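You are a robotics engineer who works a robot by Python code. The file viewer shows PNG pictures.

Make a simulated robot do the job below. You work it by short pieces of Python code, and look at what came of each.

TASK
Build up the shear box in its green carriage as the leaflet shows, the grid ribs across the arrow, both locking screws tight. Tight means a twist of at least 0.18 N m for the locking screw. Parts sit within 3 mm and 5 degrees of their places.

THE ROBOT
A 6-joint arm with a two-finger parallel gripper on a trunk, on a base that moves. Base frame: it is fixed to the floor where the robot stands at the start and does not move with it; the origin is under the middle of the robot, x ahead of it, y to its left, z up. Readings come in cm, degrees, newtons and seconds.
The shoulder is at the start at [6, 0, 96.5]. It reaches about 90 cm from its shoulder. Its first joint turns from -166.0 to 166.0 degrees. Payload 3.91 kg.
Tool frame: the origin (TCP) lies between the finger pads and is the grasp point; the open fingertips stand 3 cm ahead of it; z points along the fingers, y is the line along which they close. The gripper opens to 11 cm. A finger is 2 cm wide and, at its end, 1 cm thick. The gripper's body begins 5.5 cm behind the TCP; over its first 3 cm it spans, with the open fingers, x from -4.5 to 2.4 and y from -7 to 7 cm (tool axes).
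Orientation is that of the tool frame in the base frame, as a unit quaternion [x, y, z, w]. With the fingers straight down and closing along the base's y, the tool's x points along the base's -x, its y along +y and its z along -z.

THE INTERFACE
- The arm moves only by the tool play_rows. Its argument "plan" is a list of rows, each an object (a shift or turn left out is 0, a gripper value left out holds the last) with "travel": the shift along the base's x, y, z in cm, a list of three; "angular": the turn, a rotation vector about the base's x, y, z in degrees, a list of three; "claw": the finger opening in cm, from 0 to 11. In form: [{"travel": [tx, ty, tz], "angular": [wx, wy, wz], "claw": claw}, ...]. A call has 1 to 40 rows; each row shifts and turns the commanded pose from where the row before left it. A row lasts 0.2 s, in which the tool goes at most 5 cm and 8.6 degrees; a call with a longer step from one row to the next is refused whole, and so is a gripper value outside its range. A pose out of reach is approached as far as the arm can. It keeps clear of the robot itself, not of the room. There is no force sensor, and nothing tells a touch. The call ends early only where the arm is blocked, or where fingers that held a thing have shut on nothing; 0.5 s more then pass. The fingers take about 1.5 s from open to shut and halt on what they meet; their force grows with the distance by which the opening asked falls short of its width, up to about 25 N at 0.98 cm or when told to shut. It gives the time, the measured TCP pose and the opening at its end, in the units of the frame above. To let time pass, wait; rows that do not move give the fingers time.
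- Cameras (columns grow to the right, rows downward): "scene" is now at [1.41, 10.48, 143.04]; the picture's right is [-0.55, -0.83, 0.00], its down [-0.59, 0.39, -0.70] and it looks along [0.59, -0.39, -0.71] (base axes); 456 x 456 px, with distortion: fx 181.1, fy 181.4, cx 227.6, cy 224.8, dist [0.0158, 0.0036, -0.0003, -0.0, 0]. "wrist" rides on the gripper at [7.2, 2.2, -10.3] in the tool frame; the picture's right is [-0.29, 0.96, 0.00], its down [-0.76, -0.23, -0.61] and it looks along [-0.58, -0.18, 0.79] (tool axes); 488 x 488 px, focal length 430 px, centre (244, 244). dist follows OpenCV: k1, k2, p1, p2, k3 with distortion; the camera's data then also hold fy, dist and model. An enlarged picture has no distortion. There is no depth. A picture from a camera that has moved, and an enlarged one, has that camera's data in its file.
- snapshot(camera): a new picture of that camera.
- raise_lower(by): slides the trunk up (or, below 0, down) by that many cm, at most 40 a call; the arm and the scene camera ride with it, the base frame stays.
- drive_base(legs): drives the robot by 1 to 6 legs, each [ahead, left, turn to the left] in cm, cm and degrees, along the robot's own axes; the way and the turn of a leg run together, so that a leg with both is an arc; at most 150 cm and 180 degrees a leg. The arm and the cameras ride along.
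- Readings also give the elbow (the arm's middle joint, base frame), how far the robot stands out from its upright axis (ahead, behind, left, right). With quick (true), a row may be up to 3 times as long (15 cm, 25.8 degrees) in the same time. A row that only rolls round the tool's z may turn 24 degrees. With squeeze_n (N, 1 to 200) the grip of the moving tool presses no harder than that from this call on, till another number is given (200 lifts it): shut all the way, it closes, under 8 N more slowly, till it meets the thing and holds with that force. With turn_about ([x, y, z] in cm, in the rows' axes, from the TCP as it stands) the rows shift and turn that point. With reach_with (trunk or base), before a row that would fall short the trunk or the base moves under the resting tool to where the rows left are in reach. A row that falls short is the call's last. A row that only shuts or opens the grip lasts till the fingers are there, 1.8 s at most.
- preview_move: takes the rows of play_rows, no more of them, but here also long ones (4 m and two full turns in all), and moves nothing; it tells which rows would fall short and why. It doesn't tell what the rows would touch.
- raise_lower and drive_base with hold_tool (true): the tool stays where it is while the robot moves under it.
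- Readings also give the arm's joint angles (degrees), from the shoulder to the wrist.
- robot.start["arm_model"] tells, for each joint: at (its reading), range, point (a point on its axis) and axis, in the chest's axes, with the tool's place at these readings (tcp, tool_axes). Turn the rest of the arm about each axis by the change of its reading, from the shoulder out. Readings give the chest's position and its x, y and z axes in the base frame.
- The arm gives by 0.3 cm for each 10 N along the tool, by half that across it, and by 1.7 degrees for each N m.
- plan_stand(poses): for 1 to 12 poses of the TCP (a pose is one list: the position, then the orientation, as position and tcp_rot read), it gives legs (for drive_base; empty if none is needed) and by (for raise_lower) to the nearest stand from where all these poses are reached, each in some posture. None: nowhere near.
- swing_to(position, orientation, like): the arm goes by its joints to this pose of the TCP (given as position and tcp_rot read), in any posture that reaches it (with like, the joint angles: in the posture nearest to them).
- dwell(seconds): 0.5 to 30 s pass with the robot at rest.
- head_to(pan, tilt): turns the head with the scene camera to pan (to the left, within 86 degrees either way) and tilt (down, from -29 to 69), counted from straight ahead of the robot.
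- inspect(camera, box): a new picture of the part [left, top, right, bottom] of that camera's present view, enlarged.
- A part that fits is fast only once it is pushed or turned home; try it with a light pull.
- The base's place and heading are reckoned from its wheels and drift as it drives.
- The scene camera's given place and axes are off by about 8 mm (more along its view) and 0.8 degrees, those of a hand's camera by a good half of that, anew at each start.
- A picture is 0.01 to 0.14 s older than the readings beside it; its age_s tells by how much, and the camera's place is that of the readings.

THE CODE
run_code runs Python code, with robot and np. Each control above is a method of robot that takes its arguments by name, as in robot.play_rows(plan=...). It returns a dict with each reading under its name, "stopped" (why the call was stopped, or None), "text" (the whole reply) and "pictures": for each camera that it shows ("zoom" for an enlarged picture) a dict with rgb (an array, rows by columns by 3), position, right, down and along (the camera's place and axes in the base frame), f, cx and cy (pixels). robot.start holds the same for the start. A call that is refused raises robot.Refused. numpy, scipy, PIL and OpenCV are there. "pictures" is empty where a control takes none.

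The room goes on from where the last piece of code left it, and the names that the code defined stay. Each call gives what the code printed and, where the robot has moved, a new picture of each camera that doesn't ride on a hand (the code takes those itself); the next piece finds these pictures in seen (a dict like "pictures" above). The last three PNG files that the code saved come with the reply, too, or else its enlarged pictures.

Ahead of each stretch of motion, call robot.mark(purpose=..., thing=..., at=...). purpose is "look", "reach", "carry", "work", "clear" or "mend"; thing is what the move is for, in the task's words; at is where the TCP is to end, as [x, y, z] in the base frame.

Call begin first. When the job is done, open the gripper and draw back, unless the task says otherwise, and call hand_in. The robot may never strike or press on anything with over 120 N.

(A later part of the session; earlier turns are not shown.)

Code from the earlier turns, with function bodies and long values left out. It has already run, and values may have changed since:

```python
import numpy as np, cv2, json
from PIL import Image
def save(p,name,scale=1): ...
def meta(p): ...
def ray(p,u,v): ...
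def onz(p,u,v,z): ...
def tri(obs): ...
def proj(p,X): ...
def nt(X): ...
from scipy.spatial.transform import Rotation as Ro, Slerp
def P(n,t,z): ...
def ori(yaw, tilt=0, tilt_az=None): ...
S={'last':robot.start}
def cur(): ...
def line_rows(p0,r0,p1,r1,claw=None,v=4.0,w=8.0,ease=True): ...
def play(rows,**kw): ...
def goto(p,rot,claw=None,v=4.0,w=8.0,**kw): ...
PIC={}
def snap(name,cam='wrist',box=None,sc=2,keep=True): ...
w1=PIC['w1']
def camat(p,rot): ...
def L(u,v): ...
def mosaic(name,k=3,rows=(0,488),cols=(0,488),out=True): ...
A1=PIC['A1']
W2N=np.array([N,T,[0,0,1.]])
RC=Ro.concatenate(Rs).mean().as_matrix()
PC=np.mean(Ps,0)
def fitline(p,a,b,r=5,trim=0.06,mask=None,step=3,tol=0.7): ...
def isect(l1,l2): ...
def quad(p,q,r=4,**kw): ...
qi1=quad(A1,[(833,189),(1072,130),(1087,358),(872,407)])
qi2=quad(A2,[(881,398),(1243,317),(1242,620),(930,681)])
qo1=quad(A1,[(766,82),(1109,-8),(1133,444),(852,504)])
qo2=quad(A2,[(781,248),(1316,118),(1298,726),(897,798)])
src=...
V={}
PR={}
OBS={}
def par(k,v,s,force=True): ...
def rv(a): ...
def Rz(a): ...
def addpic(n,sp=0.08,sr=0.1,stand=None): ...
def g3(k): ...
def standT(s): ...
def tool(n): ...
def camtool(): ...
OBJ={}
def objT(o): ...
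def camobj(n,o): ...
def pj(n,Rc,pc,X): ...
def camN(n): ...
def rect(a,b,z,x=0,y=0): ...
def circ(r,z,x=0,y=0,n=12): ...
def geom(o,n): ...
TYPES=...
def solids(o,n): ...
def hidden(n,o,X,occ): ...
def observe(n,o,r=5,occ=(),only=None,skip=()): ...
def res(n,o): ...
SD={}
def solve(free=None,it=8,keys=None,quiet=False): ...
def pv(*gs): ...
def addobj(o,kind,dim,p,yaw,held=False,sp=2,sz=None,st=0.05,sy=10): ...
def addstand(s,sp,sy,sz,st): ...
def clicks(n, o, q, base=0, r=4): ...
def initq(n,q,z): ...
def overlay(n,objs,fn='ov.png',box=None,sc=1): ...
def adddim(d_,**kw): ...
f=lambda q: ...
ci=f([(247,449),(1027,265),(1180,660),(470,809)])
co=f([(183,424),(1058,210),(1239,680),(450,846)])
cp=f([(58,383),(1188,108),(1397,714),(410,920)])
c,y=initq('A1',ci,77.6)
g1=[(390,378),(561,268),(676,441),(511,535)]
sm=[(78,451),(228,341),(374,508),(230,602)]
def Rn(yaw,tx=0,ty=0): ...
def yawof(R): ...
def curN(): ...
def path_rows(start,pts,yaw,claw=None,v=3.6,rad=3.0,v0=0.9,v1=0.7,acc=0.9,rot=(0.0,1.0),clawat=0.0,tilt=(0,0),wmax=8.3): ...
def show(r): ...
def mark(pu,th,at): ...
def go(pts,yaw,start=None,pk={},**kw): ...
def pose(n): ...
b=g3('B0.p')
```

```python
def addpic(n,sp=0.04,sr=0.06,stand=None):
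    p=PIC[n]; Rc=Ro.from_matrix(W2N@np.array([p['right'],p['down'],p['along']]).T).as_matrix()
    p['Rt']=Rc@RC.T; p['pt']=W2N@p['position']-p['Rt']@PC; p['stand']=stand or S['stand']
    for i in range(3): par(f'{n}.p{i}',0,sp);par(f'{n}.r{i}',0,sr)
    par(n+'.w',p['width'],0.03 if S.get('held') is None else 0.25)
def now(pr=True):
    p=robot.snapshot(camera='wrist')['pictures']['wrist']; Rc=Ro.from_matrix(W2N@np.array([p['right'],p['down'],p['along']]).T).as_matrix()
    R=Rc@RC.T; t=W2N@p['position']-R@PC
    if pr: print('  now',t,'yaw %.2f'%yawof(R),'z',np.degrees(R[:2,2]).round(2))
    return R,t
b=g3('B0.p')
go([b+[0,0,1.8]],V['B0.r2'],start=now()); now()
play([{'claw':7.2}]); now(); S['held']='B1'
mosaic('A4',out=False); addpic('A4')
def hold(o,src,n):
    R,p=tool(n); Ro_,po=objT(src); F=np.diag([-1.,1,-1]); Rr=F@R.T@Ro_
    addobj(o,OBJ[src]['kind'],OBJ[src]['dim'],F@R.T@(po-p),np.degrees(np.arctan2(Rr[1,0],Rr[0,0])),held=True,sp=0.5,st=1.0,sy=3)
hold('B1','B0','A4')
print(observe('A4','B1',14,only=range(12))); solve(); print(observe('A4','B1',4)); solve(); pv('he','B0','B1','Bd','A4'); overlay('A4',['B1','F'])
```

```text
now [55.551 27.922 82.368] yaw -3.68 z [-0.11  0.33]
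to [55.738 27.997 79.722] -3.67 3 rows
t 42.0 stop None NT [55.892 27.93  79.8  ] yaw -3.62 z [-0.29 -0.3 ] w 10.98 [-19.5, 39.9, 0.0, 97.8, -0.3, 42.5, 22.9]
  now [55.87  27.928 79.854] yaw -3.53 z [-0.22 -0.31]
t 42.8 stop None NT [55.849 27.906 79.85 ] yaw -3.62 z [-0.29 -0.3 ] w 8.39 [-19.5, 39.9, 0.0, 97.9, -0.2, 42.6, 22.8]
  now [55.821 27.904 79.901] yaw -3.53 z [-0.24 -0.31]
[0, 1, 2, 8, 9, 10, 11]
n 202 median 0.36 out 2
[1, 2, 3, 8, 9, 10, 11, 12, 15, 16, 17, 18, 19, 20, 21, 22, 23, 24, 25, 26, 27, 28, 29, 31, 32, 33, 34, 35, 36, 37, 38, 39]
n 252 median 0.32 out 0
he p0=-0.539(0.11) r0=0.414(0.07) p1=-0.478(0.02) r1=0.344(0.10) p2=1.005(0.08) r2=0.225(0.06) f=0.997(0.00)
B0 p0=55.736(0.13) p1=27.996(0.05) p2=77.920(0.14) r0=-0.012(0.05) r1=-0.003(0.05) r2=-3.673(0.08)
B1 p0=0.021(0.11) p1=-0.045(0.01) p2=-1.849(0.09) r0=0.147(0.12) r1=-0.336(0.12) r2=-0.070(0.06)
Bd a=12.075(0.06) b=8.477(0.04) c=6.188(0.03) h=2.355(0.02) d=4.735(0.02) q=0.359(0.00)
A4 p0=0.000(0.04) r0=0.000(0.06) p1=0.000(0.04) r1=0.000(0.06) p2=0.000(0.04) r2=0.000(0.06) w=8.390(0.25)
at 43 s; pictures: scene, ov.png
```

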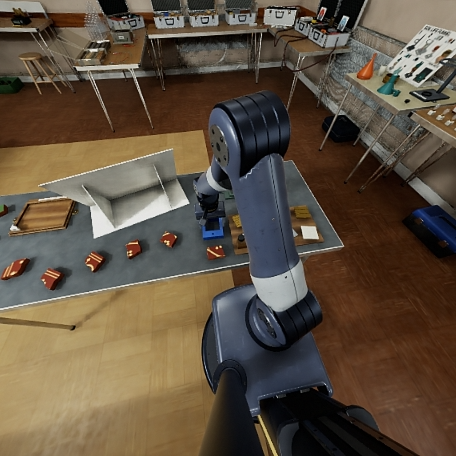

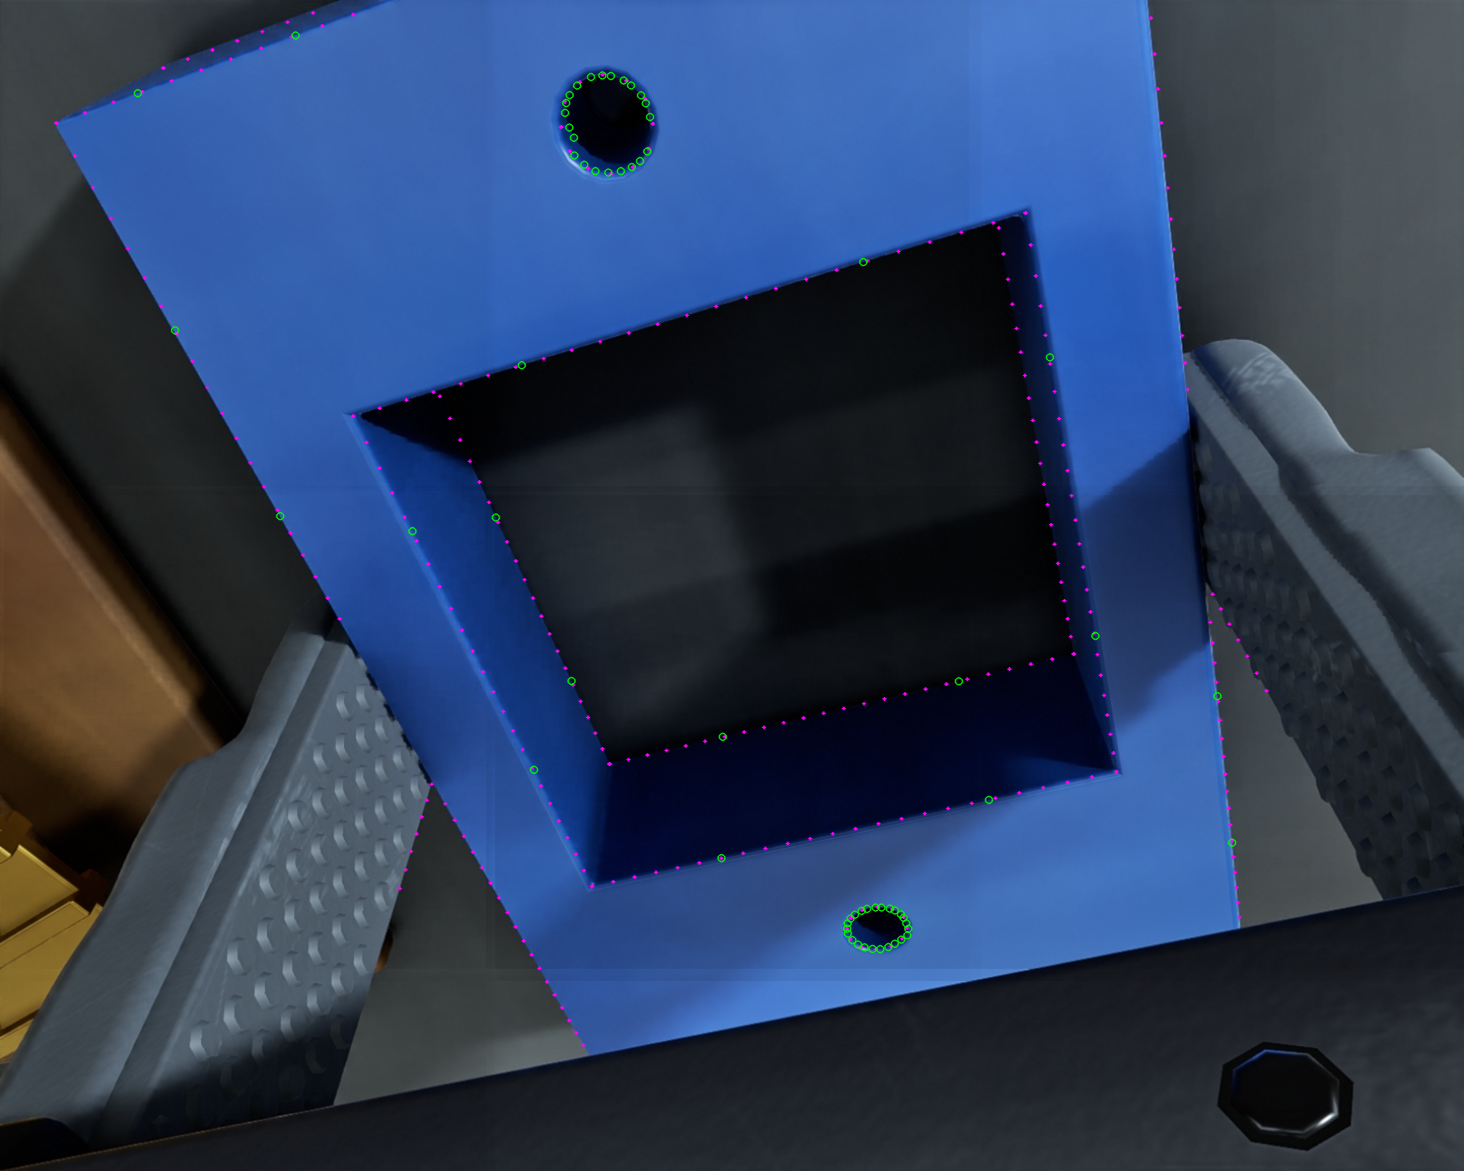

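```python
adddim('Cd',a=12.3,b=8.65,w=0.75,h=0.85,A=17.9,B=13.25,y=-0.9,H=1.2,la=15.1,lb=2.0,ly=-6.3)
addobj('C','carr','Cd',[76.05,10.57,77.6],90.1,sz=0.3)
clicks('A1','C',ci,8,2);clicks('A1','C',co,0,2);clicks('A1','C',cp,16,2); solve(['C','Cd'])
print(observe('A1','C',3)); solve(['C','Cd']); pv('C','Cd'); overlay('A1',['C'],'a.png',(330,690,930,1080),2)
st=now(); c=g3('C.p'); tgt=c+[0,0,1.85+2.36+1.3]
mark('carry','blue lower half',c+[0,0,3.35])
go([st[1]+[0,0,6],np.r_[c[:2],st[1][2]+6],tgt],-89.9,start=st,rot=(2,1.5)); now()
mosaic('A5',out=False); addpic('A5')
print(observe('A5','B1',6)); print(np.abs(res('A5','B1')).max()); overlay('A5',['B1','C','F'])
```

```text
n 24 median 0.32 out 0
[0, 1, 2, 3, 5, 8, 9, 10, 11, 14, 15, 16, 17, 18, 19, 21, 24, 26, 27]
n 38 median 0.27 out 0
C p0=76.006(0.21) p1=10.559(0.09) p2=77.707(0.22) r0=-0.001(0.05) r1=-0.002(0.05) r2=90.099(0.08)
Cd a=12.324(0.08) b=8.676(0.06) w=0.760(0.02) h=0.954(0.03) A=17.985(0.12) B=13.235(0.09) y=-0.918(0.03) H=1.011(0.06) la=15.180(0.10) lb=2.056(0.27) ly=-6.413(0.14)
  now [55.821 27.904 79.901] yaw -3.53 z [-0.24 -0.31]
to [76.006 10.559 83.217] -89.9 14 rows
t 46.0 stop None NT [75.973 10.425 82.99 ] yaw -89.92 z [-0.13 -0.45] w 8.38 [3.2, 58.3, 0.0, 53.8, -0.4, 67.9, 86.4]
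  now [76.089 10.533 83.173] yaw -90.01 z [-0.23 -0.38]
[1, 2, 3, 8, 9, 10, 11, 12, 15, 16, 17, 18, 19, 20, 21, 22, 23, 24, 25, 26, 27, 28, 29, 30, 31, 32, 33, 34, 35, 36, 37, 38, 39]
5.067665659819665
at 46 s; pictures: scene, a.png, ov.png
```

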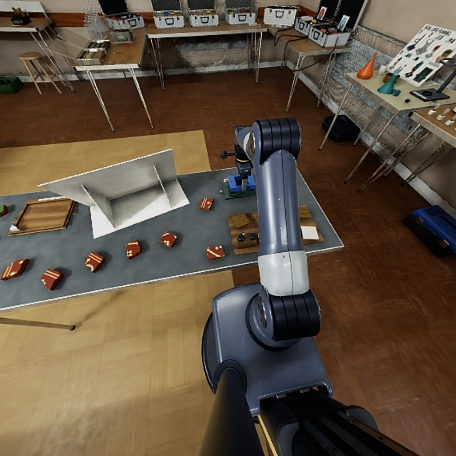

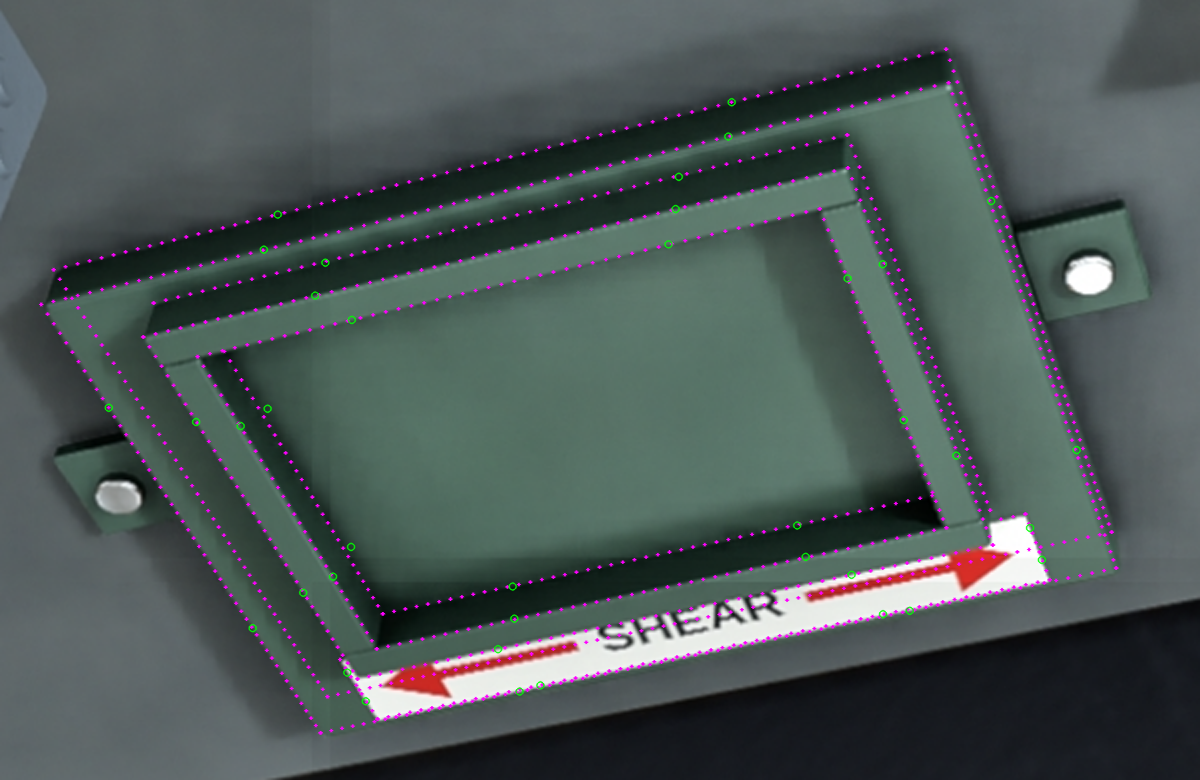

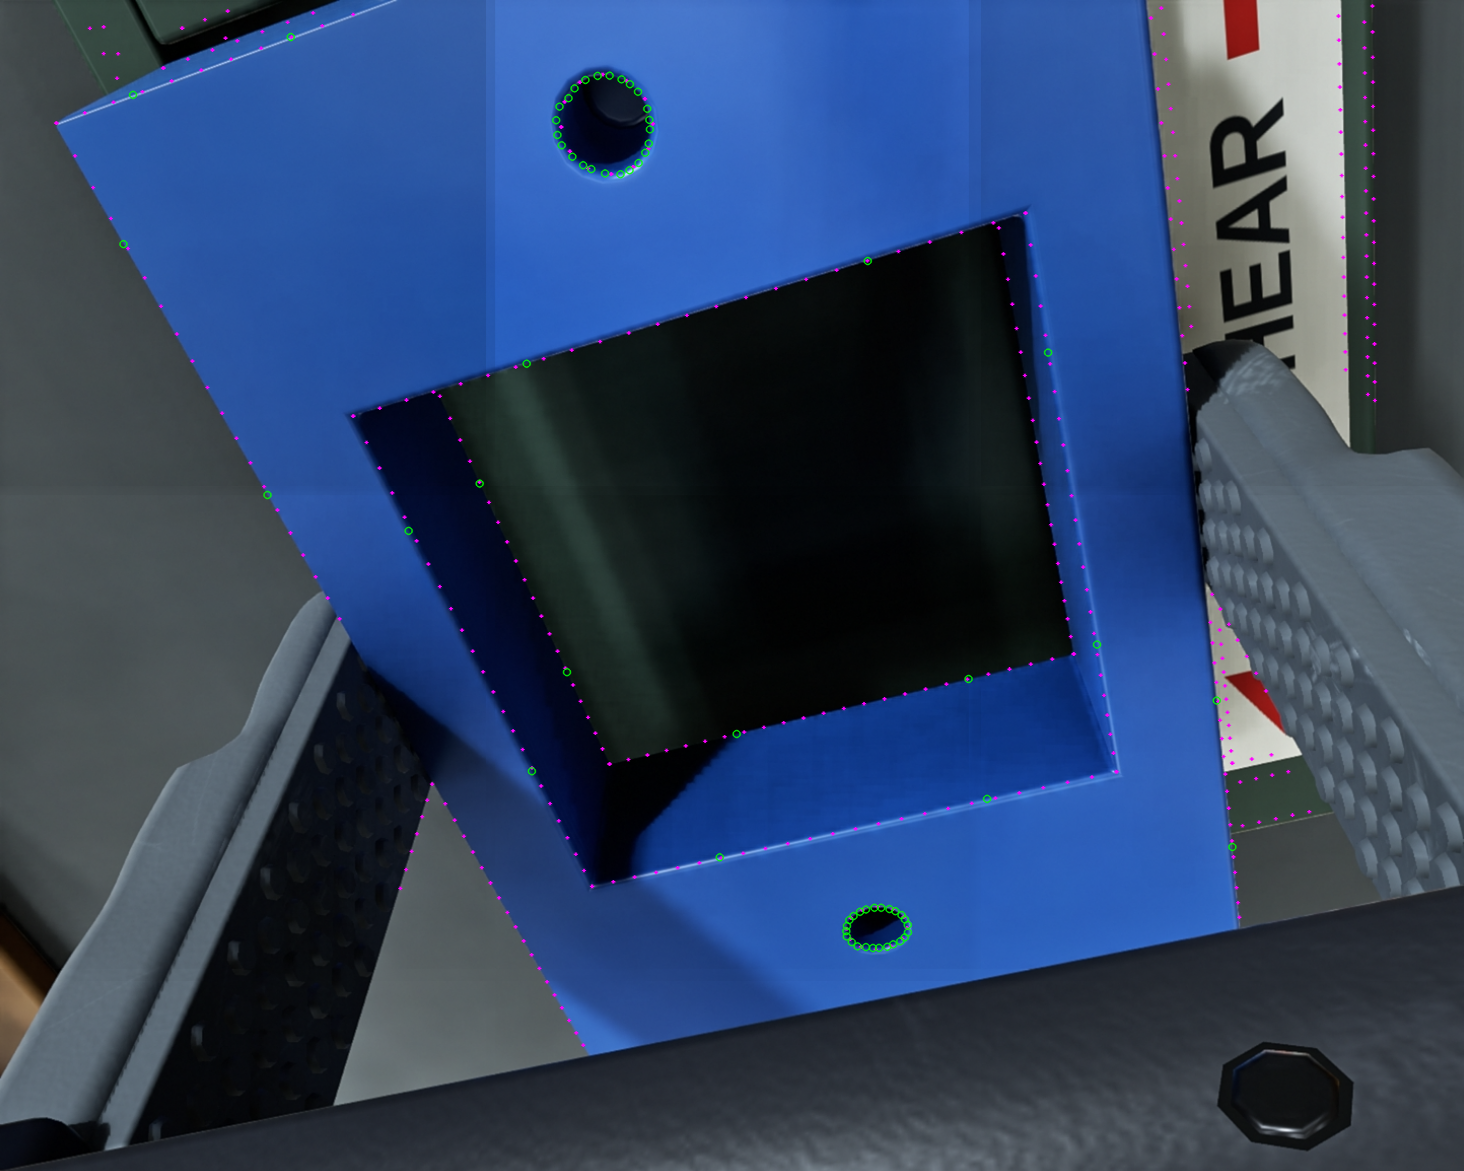

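```python
def setedge(n,o,i,a,b,r=4,sg=0.4):
    l=fitline(PIC[n],a,b,r); out=OBS.setdefault((n,o),[]); out[:]=[x for x in out if x[0]!=i]; out.append((i,l['uv'],sg)); return l['uv'].round(1).tolist()
OBJ['C']['extra']=[((-9,-7.5,-2.0),(9,5.7,-1.02))]
print(setedge('A5','C',27,(1340,5),(1350,440)),setedge('A5','C',19,(1372,5),(1376,450)),setedge('A5','C',26,(1226,770),(1302,754)),setedge('A5','C',18,(1233,832),(1330,813)),setedge('A5','C',17,(55,2),(106,92)))
print(setedge('A5','C',0,(172,44),(280,2),3,1.0),setedge('A5','C',1,(142,2),(164,42),3,0.6))
solve(); pv('he','C','Cd','B1','Bd','A1','A5'); overlay('A5',['B1','C','F'],'a.png',(0,0,450,200),3)
def rel(n,h,o):
    R,p=tool(n);Rh,ph=objT(h);Ro_,po=objT(o);Rw=R@Rh;pw=p+R@ph+Rw@[0,0,-V[OBJ[h]['dim']+'.h']]
    print('bottom centre - target top',pw-po,'dyaw %.2f'%((np.degrees(np.arctan2(Rw[1,0],Rw[0,0]))-V[o+'.r2']+45)%90-45),'tilt',np.degrees(Rw[:2,2]).round(2))
rel('A5','B1','C')
s=snap('s5','scene',keep=False); c=proj(s,W2N.T@g3('C.p')); snap('z10','scene',[c[0]-30,c[1]-34,c[0]+30,c[1]+26])
```

```text
[[1343.3, 110.7], [1347.8, 332.4]] [[1373.8, 84.1], [1375.8, 332.1]] [[1243.7, 767.8], [1282.6, 759.4]] [[1255.4, 827.5], [1304.5, 817.2]] [[67.2, 23.1], [93.0, 70.2]]
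[[197.4, 34.8], [252.5, 13.9]] [[145.2, 14.5], [156.0, 34.2]]
n 370 median 0.38 out 6
he p0=0.052(0.06) r0=0.401(0.06) p1=-0.448(0.02) r1=0.330(0.09) p2=0.797(0.07) r2=0.233(0.05) f=1.003(0.00)
C p0=76.158(0.04) p1=10.166(0.05) p2=76.884(0.08) r0=0.021(0.05) r1=0.006(0.05) r2=90.147(0.09)
Cd a=12.573(0.04) b=8.850(0.03) w=0.751(0.02) h=0.980(0.03) A=18.318(0.05) B=14.331(0.05) y=-0.646(0.02) H=0.061(0.06) la=15.428(0.05) lb=2.062(0.27) ly=-6.423(0.14)
B1 p0=-0.575(0.06) p1=-0.017(0.01) p2=-1.617(0.08) r0=0.153(0.09) r1=-0.223(0.10) r2=-0.086(0.05)
Bd a=12.007(0.05) b=8.421(0.04) c=6.153(0.03) h=2.337(0.01) d=4.710(0.02) q=0.358(0.00)
A1 p0=-0.000(0.06) r0=0.046(0.08) p1=-0.082(0.05) r1=0.112(0.08) p2=-0.061(0.06) r2=-0.071(0.06) w=10.993(0.02)
A5 p0=0.011(0.04) r0=-0.018(0.06) p1=0.069(0.04) r1=-0.024(0.06) p2=0.046(0.04) r2=-0.028(0.06) w=8.380(0.25)
bottom centre - target top [-0.083  0.974  2.38 ] dyaw -0.27 tilt [0.03 0.63]
at 46 s; pictures: a.png, z10.png
```

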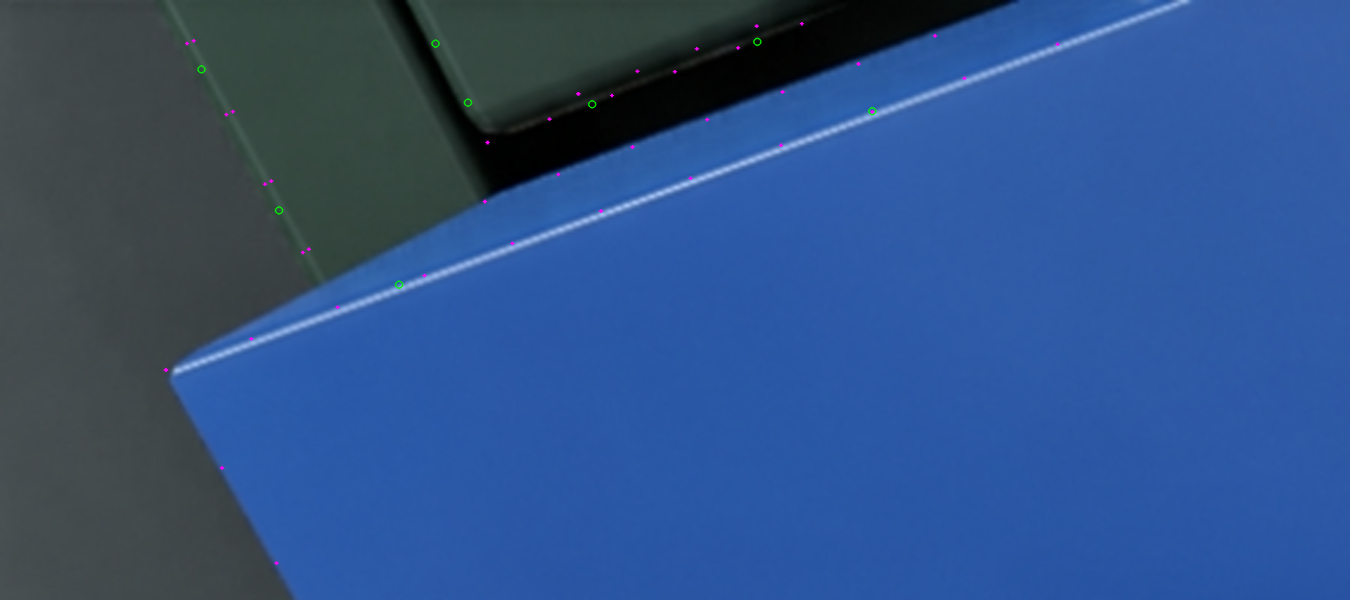

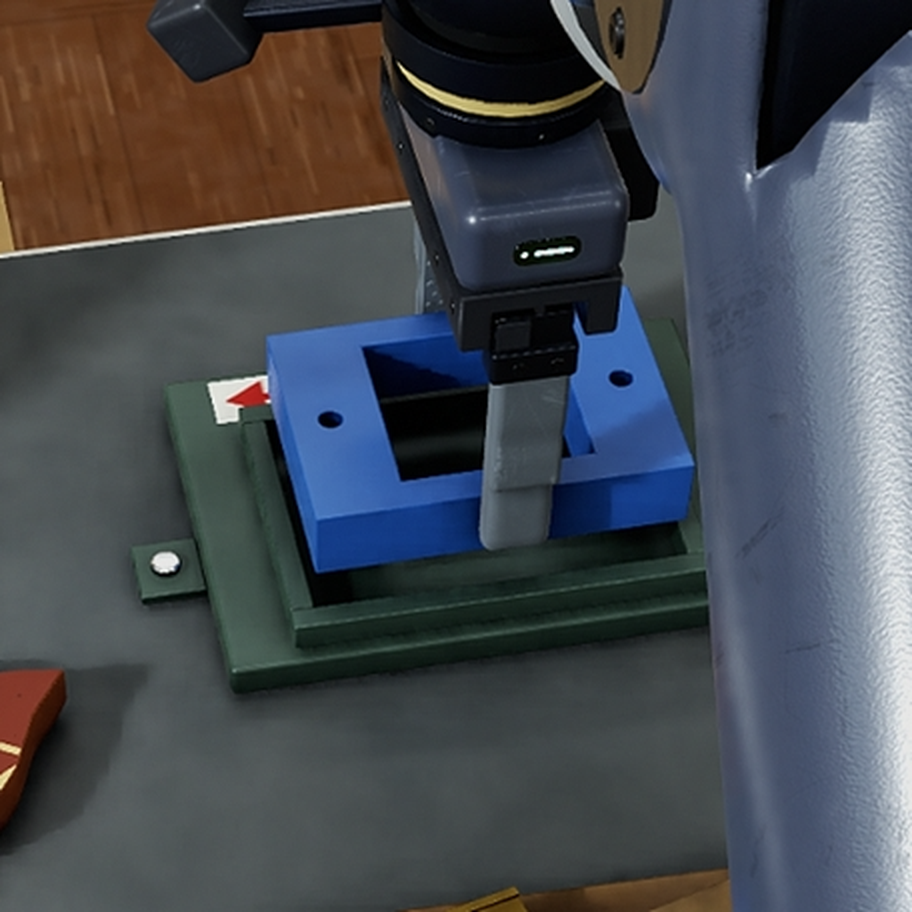

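```python
OBS[('A5','C')]=[x for x in OBS[('A5','C')] if x[0] in(27,19,26,18)]
print(setedge('A5','C',1,(53,2),(104,92),2,1.0),setedge('A5','C',8,(172,44),(280,2),3,1.5))
OBS[('A5','C')].append((9,np.array([[133.5,1],[160,52]]),1.5))
for k in V:
    if k.split('.')[0] in('he','C','Cd','B1'): V[k]=PR[k][0]
solve(it=12); pv('he','B0','C','Cd','B1','Bd','A1','A5'); print(res('A5','C'),res('A1','C')); overlay('A5',['B1','C','F'],'a.png',(0,0,450,200),3); rel('A5','B1','C')
```

```text
[[66.8, 22.2], [92.6, 69.3]] [[197.4, 34.8], [252.5, 13.9]]
n 370 median 0.35 out 2
he p0=-0.389(0.06) r0=0.398(0.06) p1=-0.478(0.02) r1=0.259(0.08) p2=0.982(0.07) r2=0.217(0.05) f=0.999(0.00)
B0 p0=55.614(0.07) p1=27.987(0.05) p2=77.949(0.13) r0=-0.013(0.05) r1=-0.015(0.05) r2=-3.655(0.08)
C p0=75.755(0.04) p1=10.636(0.05) p2=77.877(0.07) r0=0.012(0.05) r1=0.014(0.05) r2=90.175(0.09)
Cd a=12.261(0.04) b=8.652(0.03) w=0.750(0.01) h=0.963(0.02) A=17.875(0.05) B=13.423(0.05) y=-1.047(0.03) H=1.006(0.06) la=15.164(0.05) lb=2.050(0.27) ly=-6.400(0.14)
B1 p0=-0.113(0.06) p1=-0.044(0.01) p2=-1.809(0.08) r0=0.164(0.09) r1=-0.310(0.09) r2=-0.056(0.05)
Bd a=12.064(0.05) b=8.464(0.04) c=6.184(0.03) h=2.352(0.01) d=4.731(0.02) q=0.360(0.00)
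A1 p0=-0.019(0.05) r0=0.046(0.08) p1=-0.035(0.05) r1=0.027(0.08) p2=-0.008(0.06) r2=0.017(0.06) w=10.984(0.02)
A5 p0=0.007(0.04) r0=-0.021(0.06) p1=0.012(0.04) r1=-0.010(0.06) p2=0.002(0.04) r2=-0.036(0.05) w=8.380(0.25)
[-0.048  0.095  0.203 -0.405 -0.148 -0.348  0.38   0.359  0.095 -0.278  0.168  0.197 -0.083 -0.165] [ 0.82   0.703 -0.046 -0.177 -0.24  -0.494  0.197 -0.171  0.817  0.777 -0.345 -0.715 -0.033  0.109  0.464  0.323  0.597  0.434  3.733  3.622 -0.426 -0.58
 -0.787 -1.154  0.085 -0.284 -0.213 -0.448 10.877 10.887  0.095  0.042  1.259  1.254  0.071  0.254 -0.054 -0.162]
bottom centre - target top [ 0.288 -0.02   1.137] dyaw -0.27 tilt [0.05 0.71]
at 46 s; pictures: a.png
```

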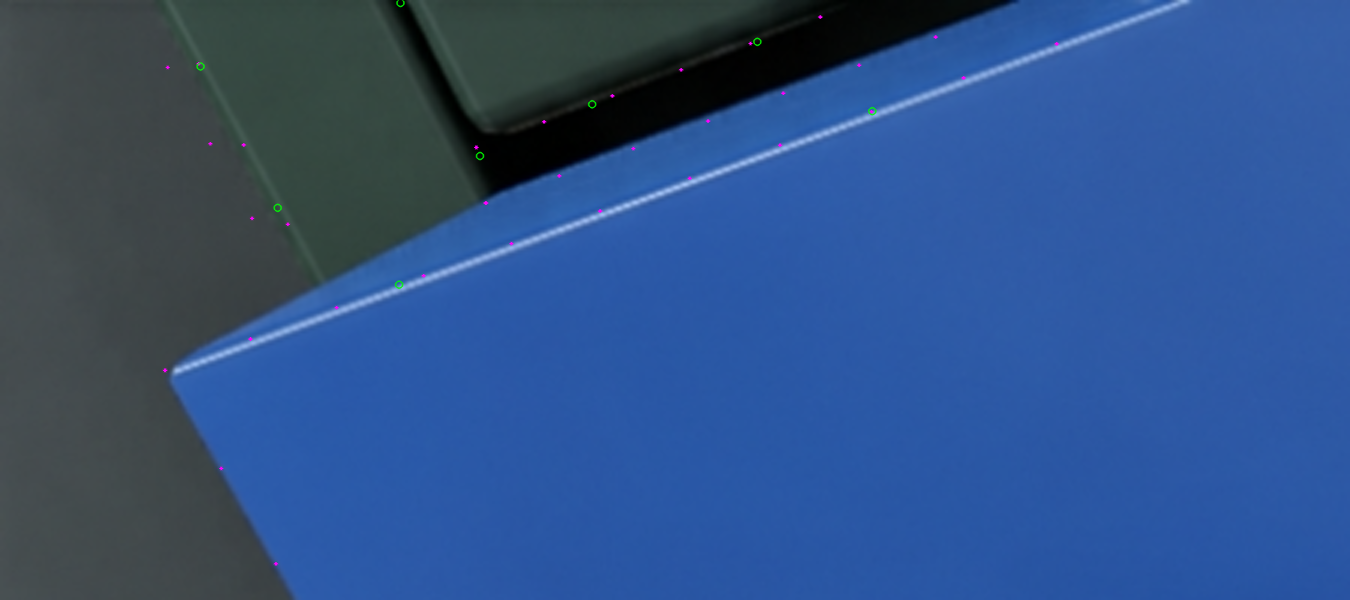

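```python
OBS[('A1','C')]=[x for x in OBS[('A1','C')] if x[0] not in(19,14)]
FL=np.diag([-1.,1,-1])
def ptarget(h,o,gap,yaw0=-90,off=(0,0)):
    Rh,ph=objT(h);Ro_,po=objT(o); y=V[o+'.r2']; want=yaw0+V[h+'.r2']; y=want+(y-want+45)%90-45
    R=Rz(y)@Rh.T; p=po+[off[0],off[1],gap+V[OBJ[h]['dim']+'.h']]-R@ph
    Rs_,ts=standT(S['stand']); return Rs_.T@R,Rs_.T@(p-ts)
def split(R):
    y=yawof(R); return y,Ro.from_matrix(R@(Rz(y)@FL).T).as_rotvec(degrees=True)[:2]
def goR(R,pts,**kw):
    y,t=split(R); st=now(False); y0=yawof(st[0]); y=y0+(y-y0+180)%360-180; return go(pts,y,start=st,tilt=t,**kw)
def relnow(h,o):
    R,p=now(False);Rs_,ts=standT(S['stand']);R,p=Rs_@R,Rs_@p+ts;Rh,ph=objT(h);Ro_,po=objT(o);Rw=R@Rh;pw=p+R@ph+Rw@[0,0,-V[OBJ[h]['dim']+'.h']]
    dy=(np.degrees(np.arctan2(Rw[1,0],Rw[0,0]))-V[o+'.r2']+45)%90-45
    print('  rel',pw-po,'dyaw %.2f'%dy,'tilt',np.degrees(Rw[:2,2]).round(2)); return pw-po,dy
R,p=ptarget('B1','C',0.2); goR(R,[p],v=0.5); e,dy=relnow('B1','C')
```

```text
to [75.805 10.514 82.236] -89.77 2 rows
t 46.9 stop None NT [75.744 10.344 82.28 ] yaw -89.92 z [-0.18  0.37] w 8.38 [3.5, 58.5, 0.0, 55.0, 0.5, 66.5, 85.7]
  rel [-0.023 -0.047  0.22 ] dyaw -0.14 tilt [-0.07 -0.12]
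at 47 s; pictures: scene
```

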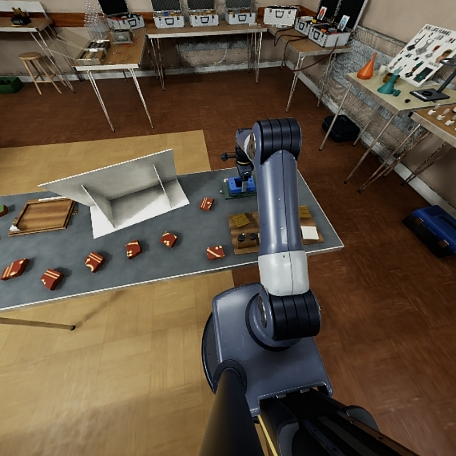

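```python
R,p=ptarget('B1','C',-1.02); goR(R,[p],v=0.45); e,dy=relnow('B1','C')
mosaic('A6',out=False); addpic('A6'); print(observe('A6','B1',6,only=range(16)),res('A6','B1')); overlay('A6',['B1','C','F'],sc=0.7)
s=snap('s5','scene',keep=False); c=proj(s,W2N.T@g3('C.p')); snap('z10','scene',[c[0]-30,c[1]-34,c[0]+30,c[1]+26],sc=1.5)
```

```text
to [75.805 10.514 81.016] -89.77 3 rows
t 47.8 stop None NT [75.642 10.425 81.2  ] yaw -89.92 z [0.02 0.26] w 8.38 [3.4, 59.4, 0.0, 55.3, 0.4, 65.2, 85.8]
  rel [-0.097  0.058 -0.817] dyaw -0.19 tilt [-0.09 -0.01]
[1, 2, 3, 8, 9, 10, 11, 12, 15] [-0.606 -0.346 -0.014  0.003 -1.89  -1.275  1.3    1.225 -1.019  0.384  0.26  -0.364 -1.506 -0.935 -0.047 -0.221  0.447  0.502]
at 48 s; pictures: scene, ov.png, z10.png
```

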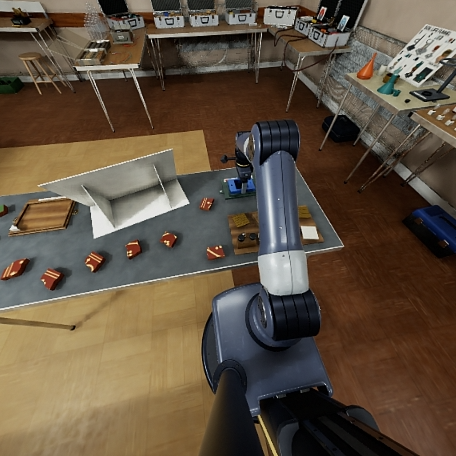

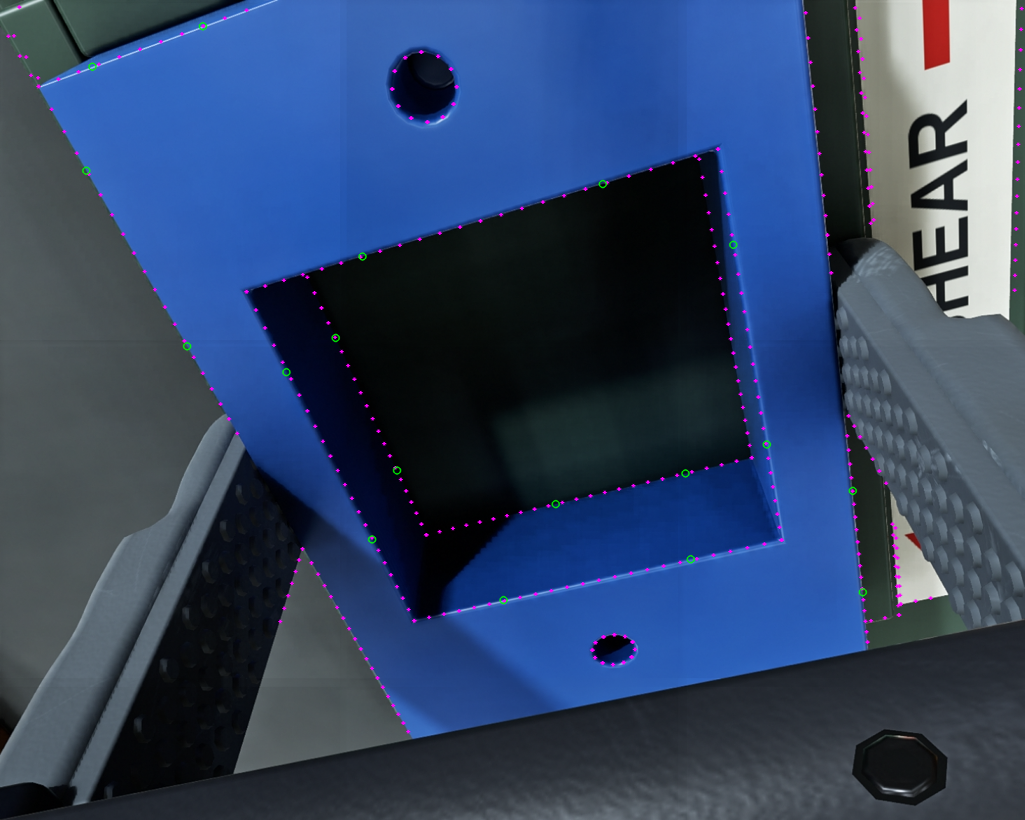

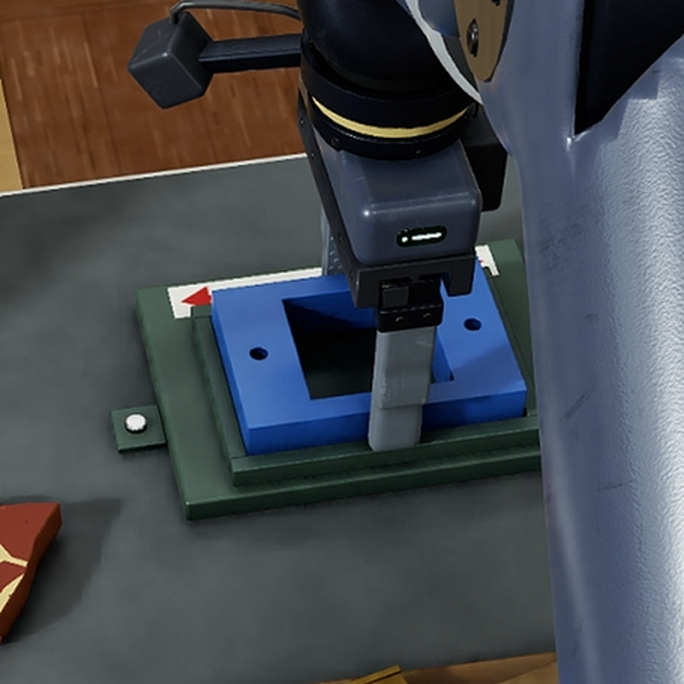

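```python
play([{'travel':[0.03,-0.04,-0.22]}]); relnow('B1','C')
st=now(); mark('clear','blue lower half',st[1]+[0,0,6])
play([{'claw':9.8}]+path_rows(st,[st[1]+[0,0,3],st[1]+[-1,-0.5,6]],-90)); S['held']=None
mosaic('A7',out=False); addpic('A7'); print(observe('A7','F',6))
def placed(o,h,n,dz=0):
    R,p=tool(n);Rh,ph=objT(h);Rw=R@Rh; addobj(o,OBJ[h]['kind'],OBJ[h]['dim'],p+R@ph+[0,0,dz],np.degrees(np.arctan2(Rw[1,0],Rw[0,0])),sp=0.5,sy=3)
placed('B','B1','A6',-0.1)
print(observe('A7','B',14,only=range(12))); solve(['B']); print(observe('A7','B',4,occ=['C'],skip=range(4,8)),observe('A7','C',6,occ=['B'],only=[0,1,2,3,16,17,18,19,24,26,27]))
solve(); pv('he','F','C','B','Bd','A7'); overlay('A7',['B','C','F'])
```

```text
t 48.2 stop None NT [75.665 10.403 81.2  ] yaw -89.92 z [-0.02  0.41] w 8.38 [3.5, 59.6, 0.0, 55.0, 0.4, 65.4, 85.8]
  rel [-0.077  0.03  -0.816] dyaw -0.23 tilt [-0.02 -0.02]
  now [75.725 10.542 81.22 ] yaw -90.00 z [-0.14  0.33]
t 50.1 stop None NT [74.691  9.934 86.78 ] yaw -89.51 z [-0.08  0.31] w 9.77 [4.1, 53.7, 0.0, 55.9, 0.4, 70.4, 84.7]
[0, 1, 2]
[0, 1, 3, 8, 9, 10, 11]
n 14 median 0.64 out 0
[0, 1, 3, 8, 9, 10, 11, 12, 15, 16, 17, 18, 19, 20, 21, 22, 23, 24, 25, 26, 27] [1, 3, 17, 18, 19, 26, 27]
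n 446 median 0.39 out 2
he p0=-0.395(0.06) r0=0.364(0.05) p1=-0.485(0.02) r1=0.287(0.07) p2=0.968(0.07) r2=0.202(0.05) f=1.000(0.00)
F g=0.006(0.03) h=0.871(0.06) t=-0.002(0.00)
C p0=75.794(0.03) p1=10.649(0.05) p2=77.855(0.07) r0=0.003(0.05) r1=0.058(0.05) r2=90.203(0.07)
B p0=75.740(0.03) p1=10.684(0.06) p2=79.272(0.09) r0=0.004(0.05) r1=-0.010(0.05) r2=-89.573(0.07)
Bd a=12.066(0.05) b=8.467(0.03) c=6.185(0.02) h=2.351(0.01) d=4.733(0.02) q=0.360(0.00)
A7 p0=0.007(0.03) r0=0.037(0.05) p1=-0.007(0.03) r1=-0.053(0.05) p2=0.037(0.03) r2=0.007(0.05) w=9.778(0.01)
at 50 s; pictures: scene, ov.png
```

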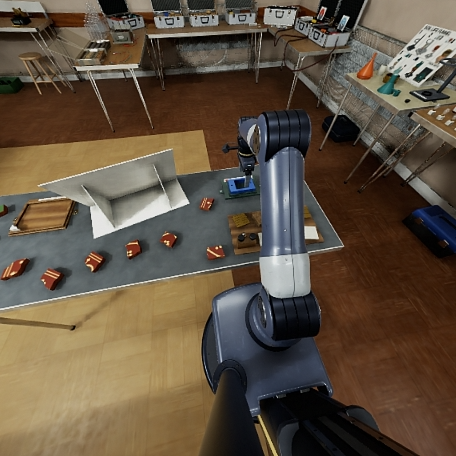

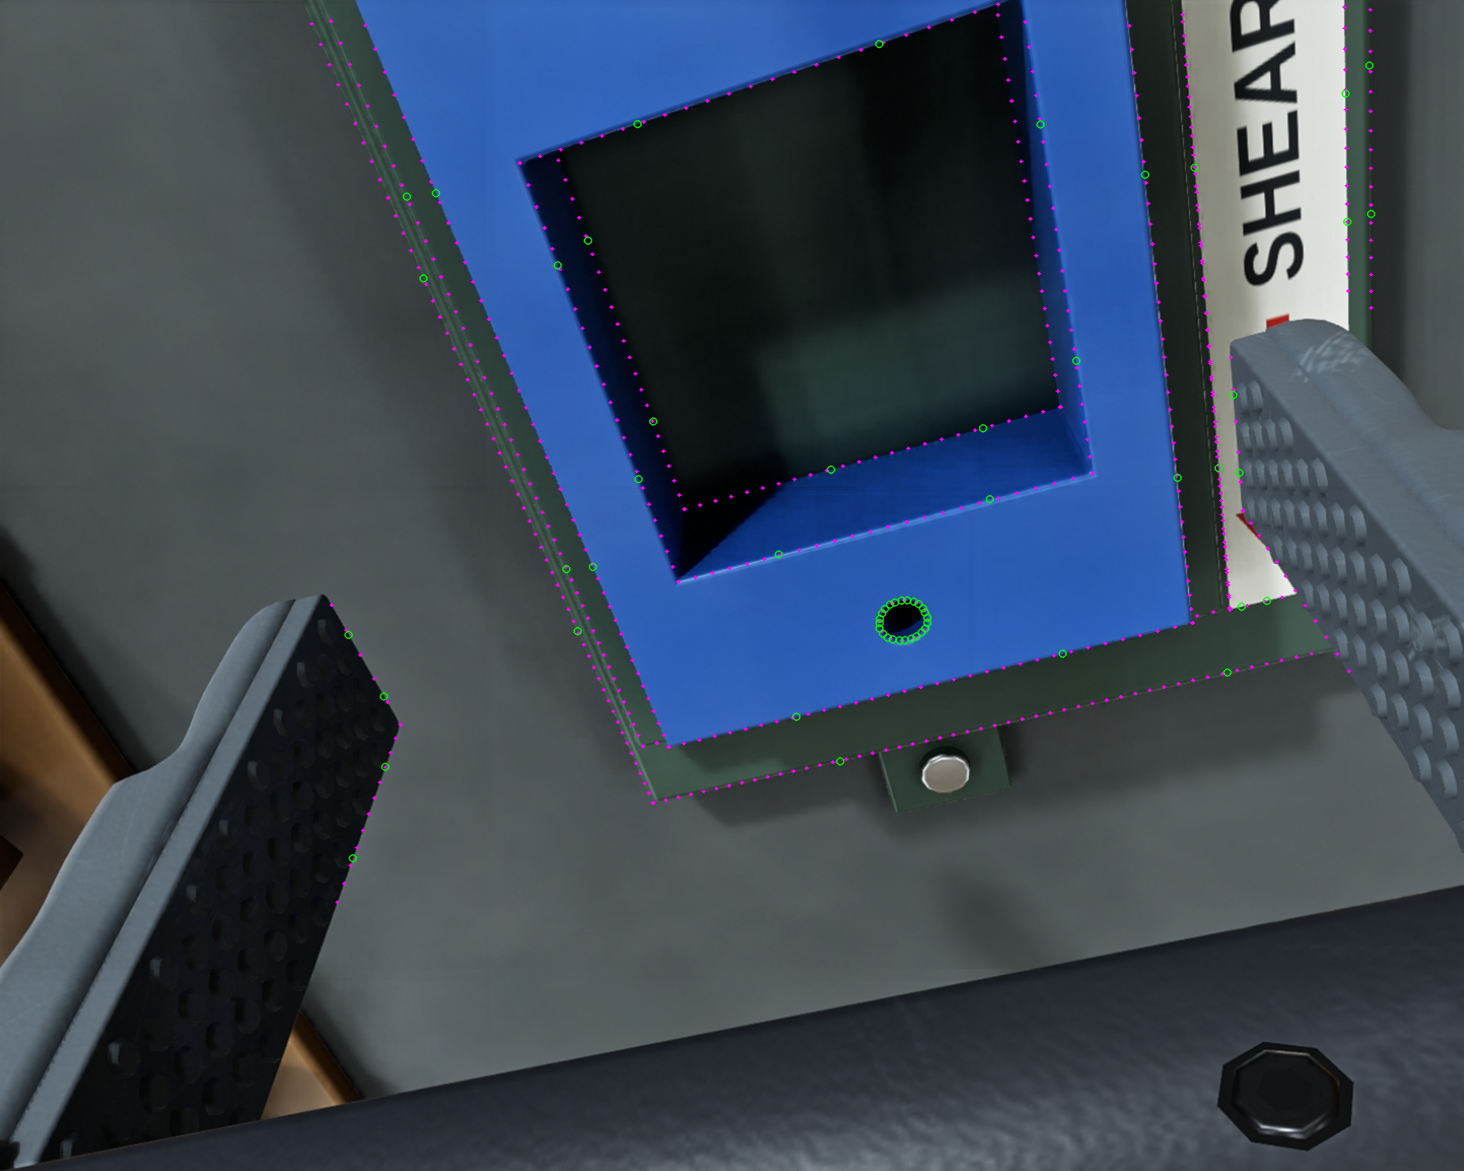

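```python
print(observe('A6','C',10,occ=['B1'],only=[1,3,18,19,26,27])); solve(); pv('he','C','B','A5','A6','A7')
print([onz(camN('A1'),*a,78.4) for a in [(70,510),(70,664),(0,484)]])
print([nt(onz(w1,a[0]/2,a[1]/2,78.4)) for a in [(564,20),(670,15),(660,106),(563,112)]])
st=now(); mark('reach','black base plate',[55.5,-3.5,81])
go([[60,1.5,91]],-112,start=st,claw=8.0); now()
mosaic('A8'); addpic('A8'); print(observe('A8','F',6))
```

```text
[3, 26, 27]
n 452 median 0.4 out 2
he p0=-0.395(0.06) r0=0.373(0.05) p1=-0.481(0.02) r1=0.285(0.07) p2=0.969(0.07) r2=0.210(0.04) f=1.000(0.00)
C p0=75.771(0.02) p1=10.654(0.05) p2=77.878(0.07) r0=0.001(0.05) r1=0.057(0.05) r2=90.212(0.07)
B p0=75.718(0.02) p1=10.684(0.06) p2=79.282(0.09) r0=0.005(0.05) r1=-0.011(0.05) r2=-89.581(0.07)
A5 p0=-0.027(0.02) r0=-0.058(0.05) p1=0.022(0.03) r1=-0.003(0.06) p2=-0.025(0.03) r2=-0.042(0.05) w=8.380(0.25)
A6 p0=0.043(0.02) r0=0.002(0.06) p1=0.002(0.03) r1=0.017(0.06) p2=-0.027(0.03) r2=-0.009(0.05) w=8.380(0.25)
A7 p0=-0.017(0.02) r0=0.040(0.05) p1=-0.007(0.03) r1=-0.066(0.05) p2=0.049(0.03) r2=0.008(0.05) w=9.778(0.01)
[array([54.389,  0.775, 78.4  ]), array([59.239, -2.524, 78.4  ]), array([53.033, -0.715, 78.4  ])]
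[array([51.221, -3.757, 78.4  ]), array([54.633,  1.066, 78.4  ]), array([59.628, -2.211, 78.4  ]), array([56.276, -7.186, 78.4  ])]
  now [74.765 10.004 86.753] yaw -89.44 z [-0.16  0.23]
to [60.   1.5 91. ] -112 8 rows
t 52.0 stop None NT [59.87   1.398 90.99 ] yaw -111.95 z [ 0.19 -0.48] w 7.94 [16.0, 31.9, 0.0, 86.0, -0.4, 61.7, 95.7]
  now [59.878  1.423 91.141] yaw -111.99 z [ 0.2 -0.5]
[0, 1, 2, 3]
at 52 s; pictures: scene, A8.png
```

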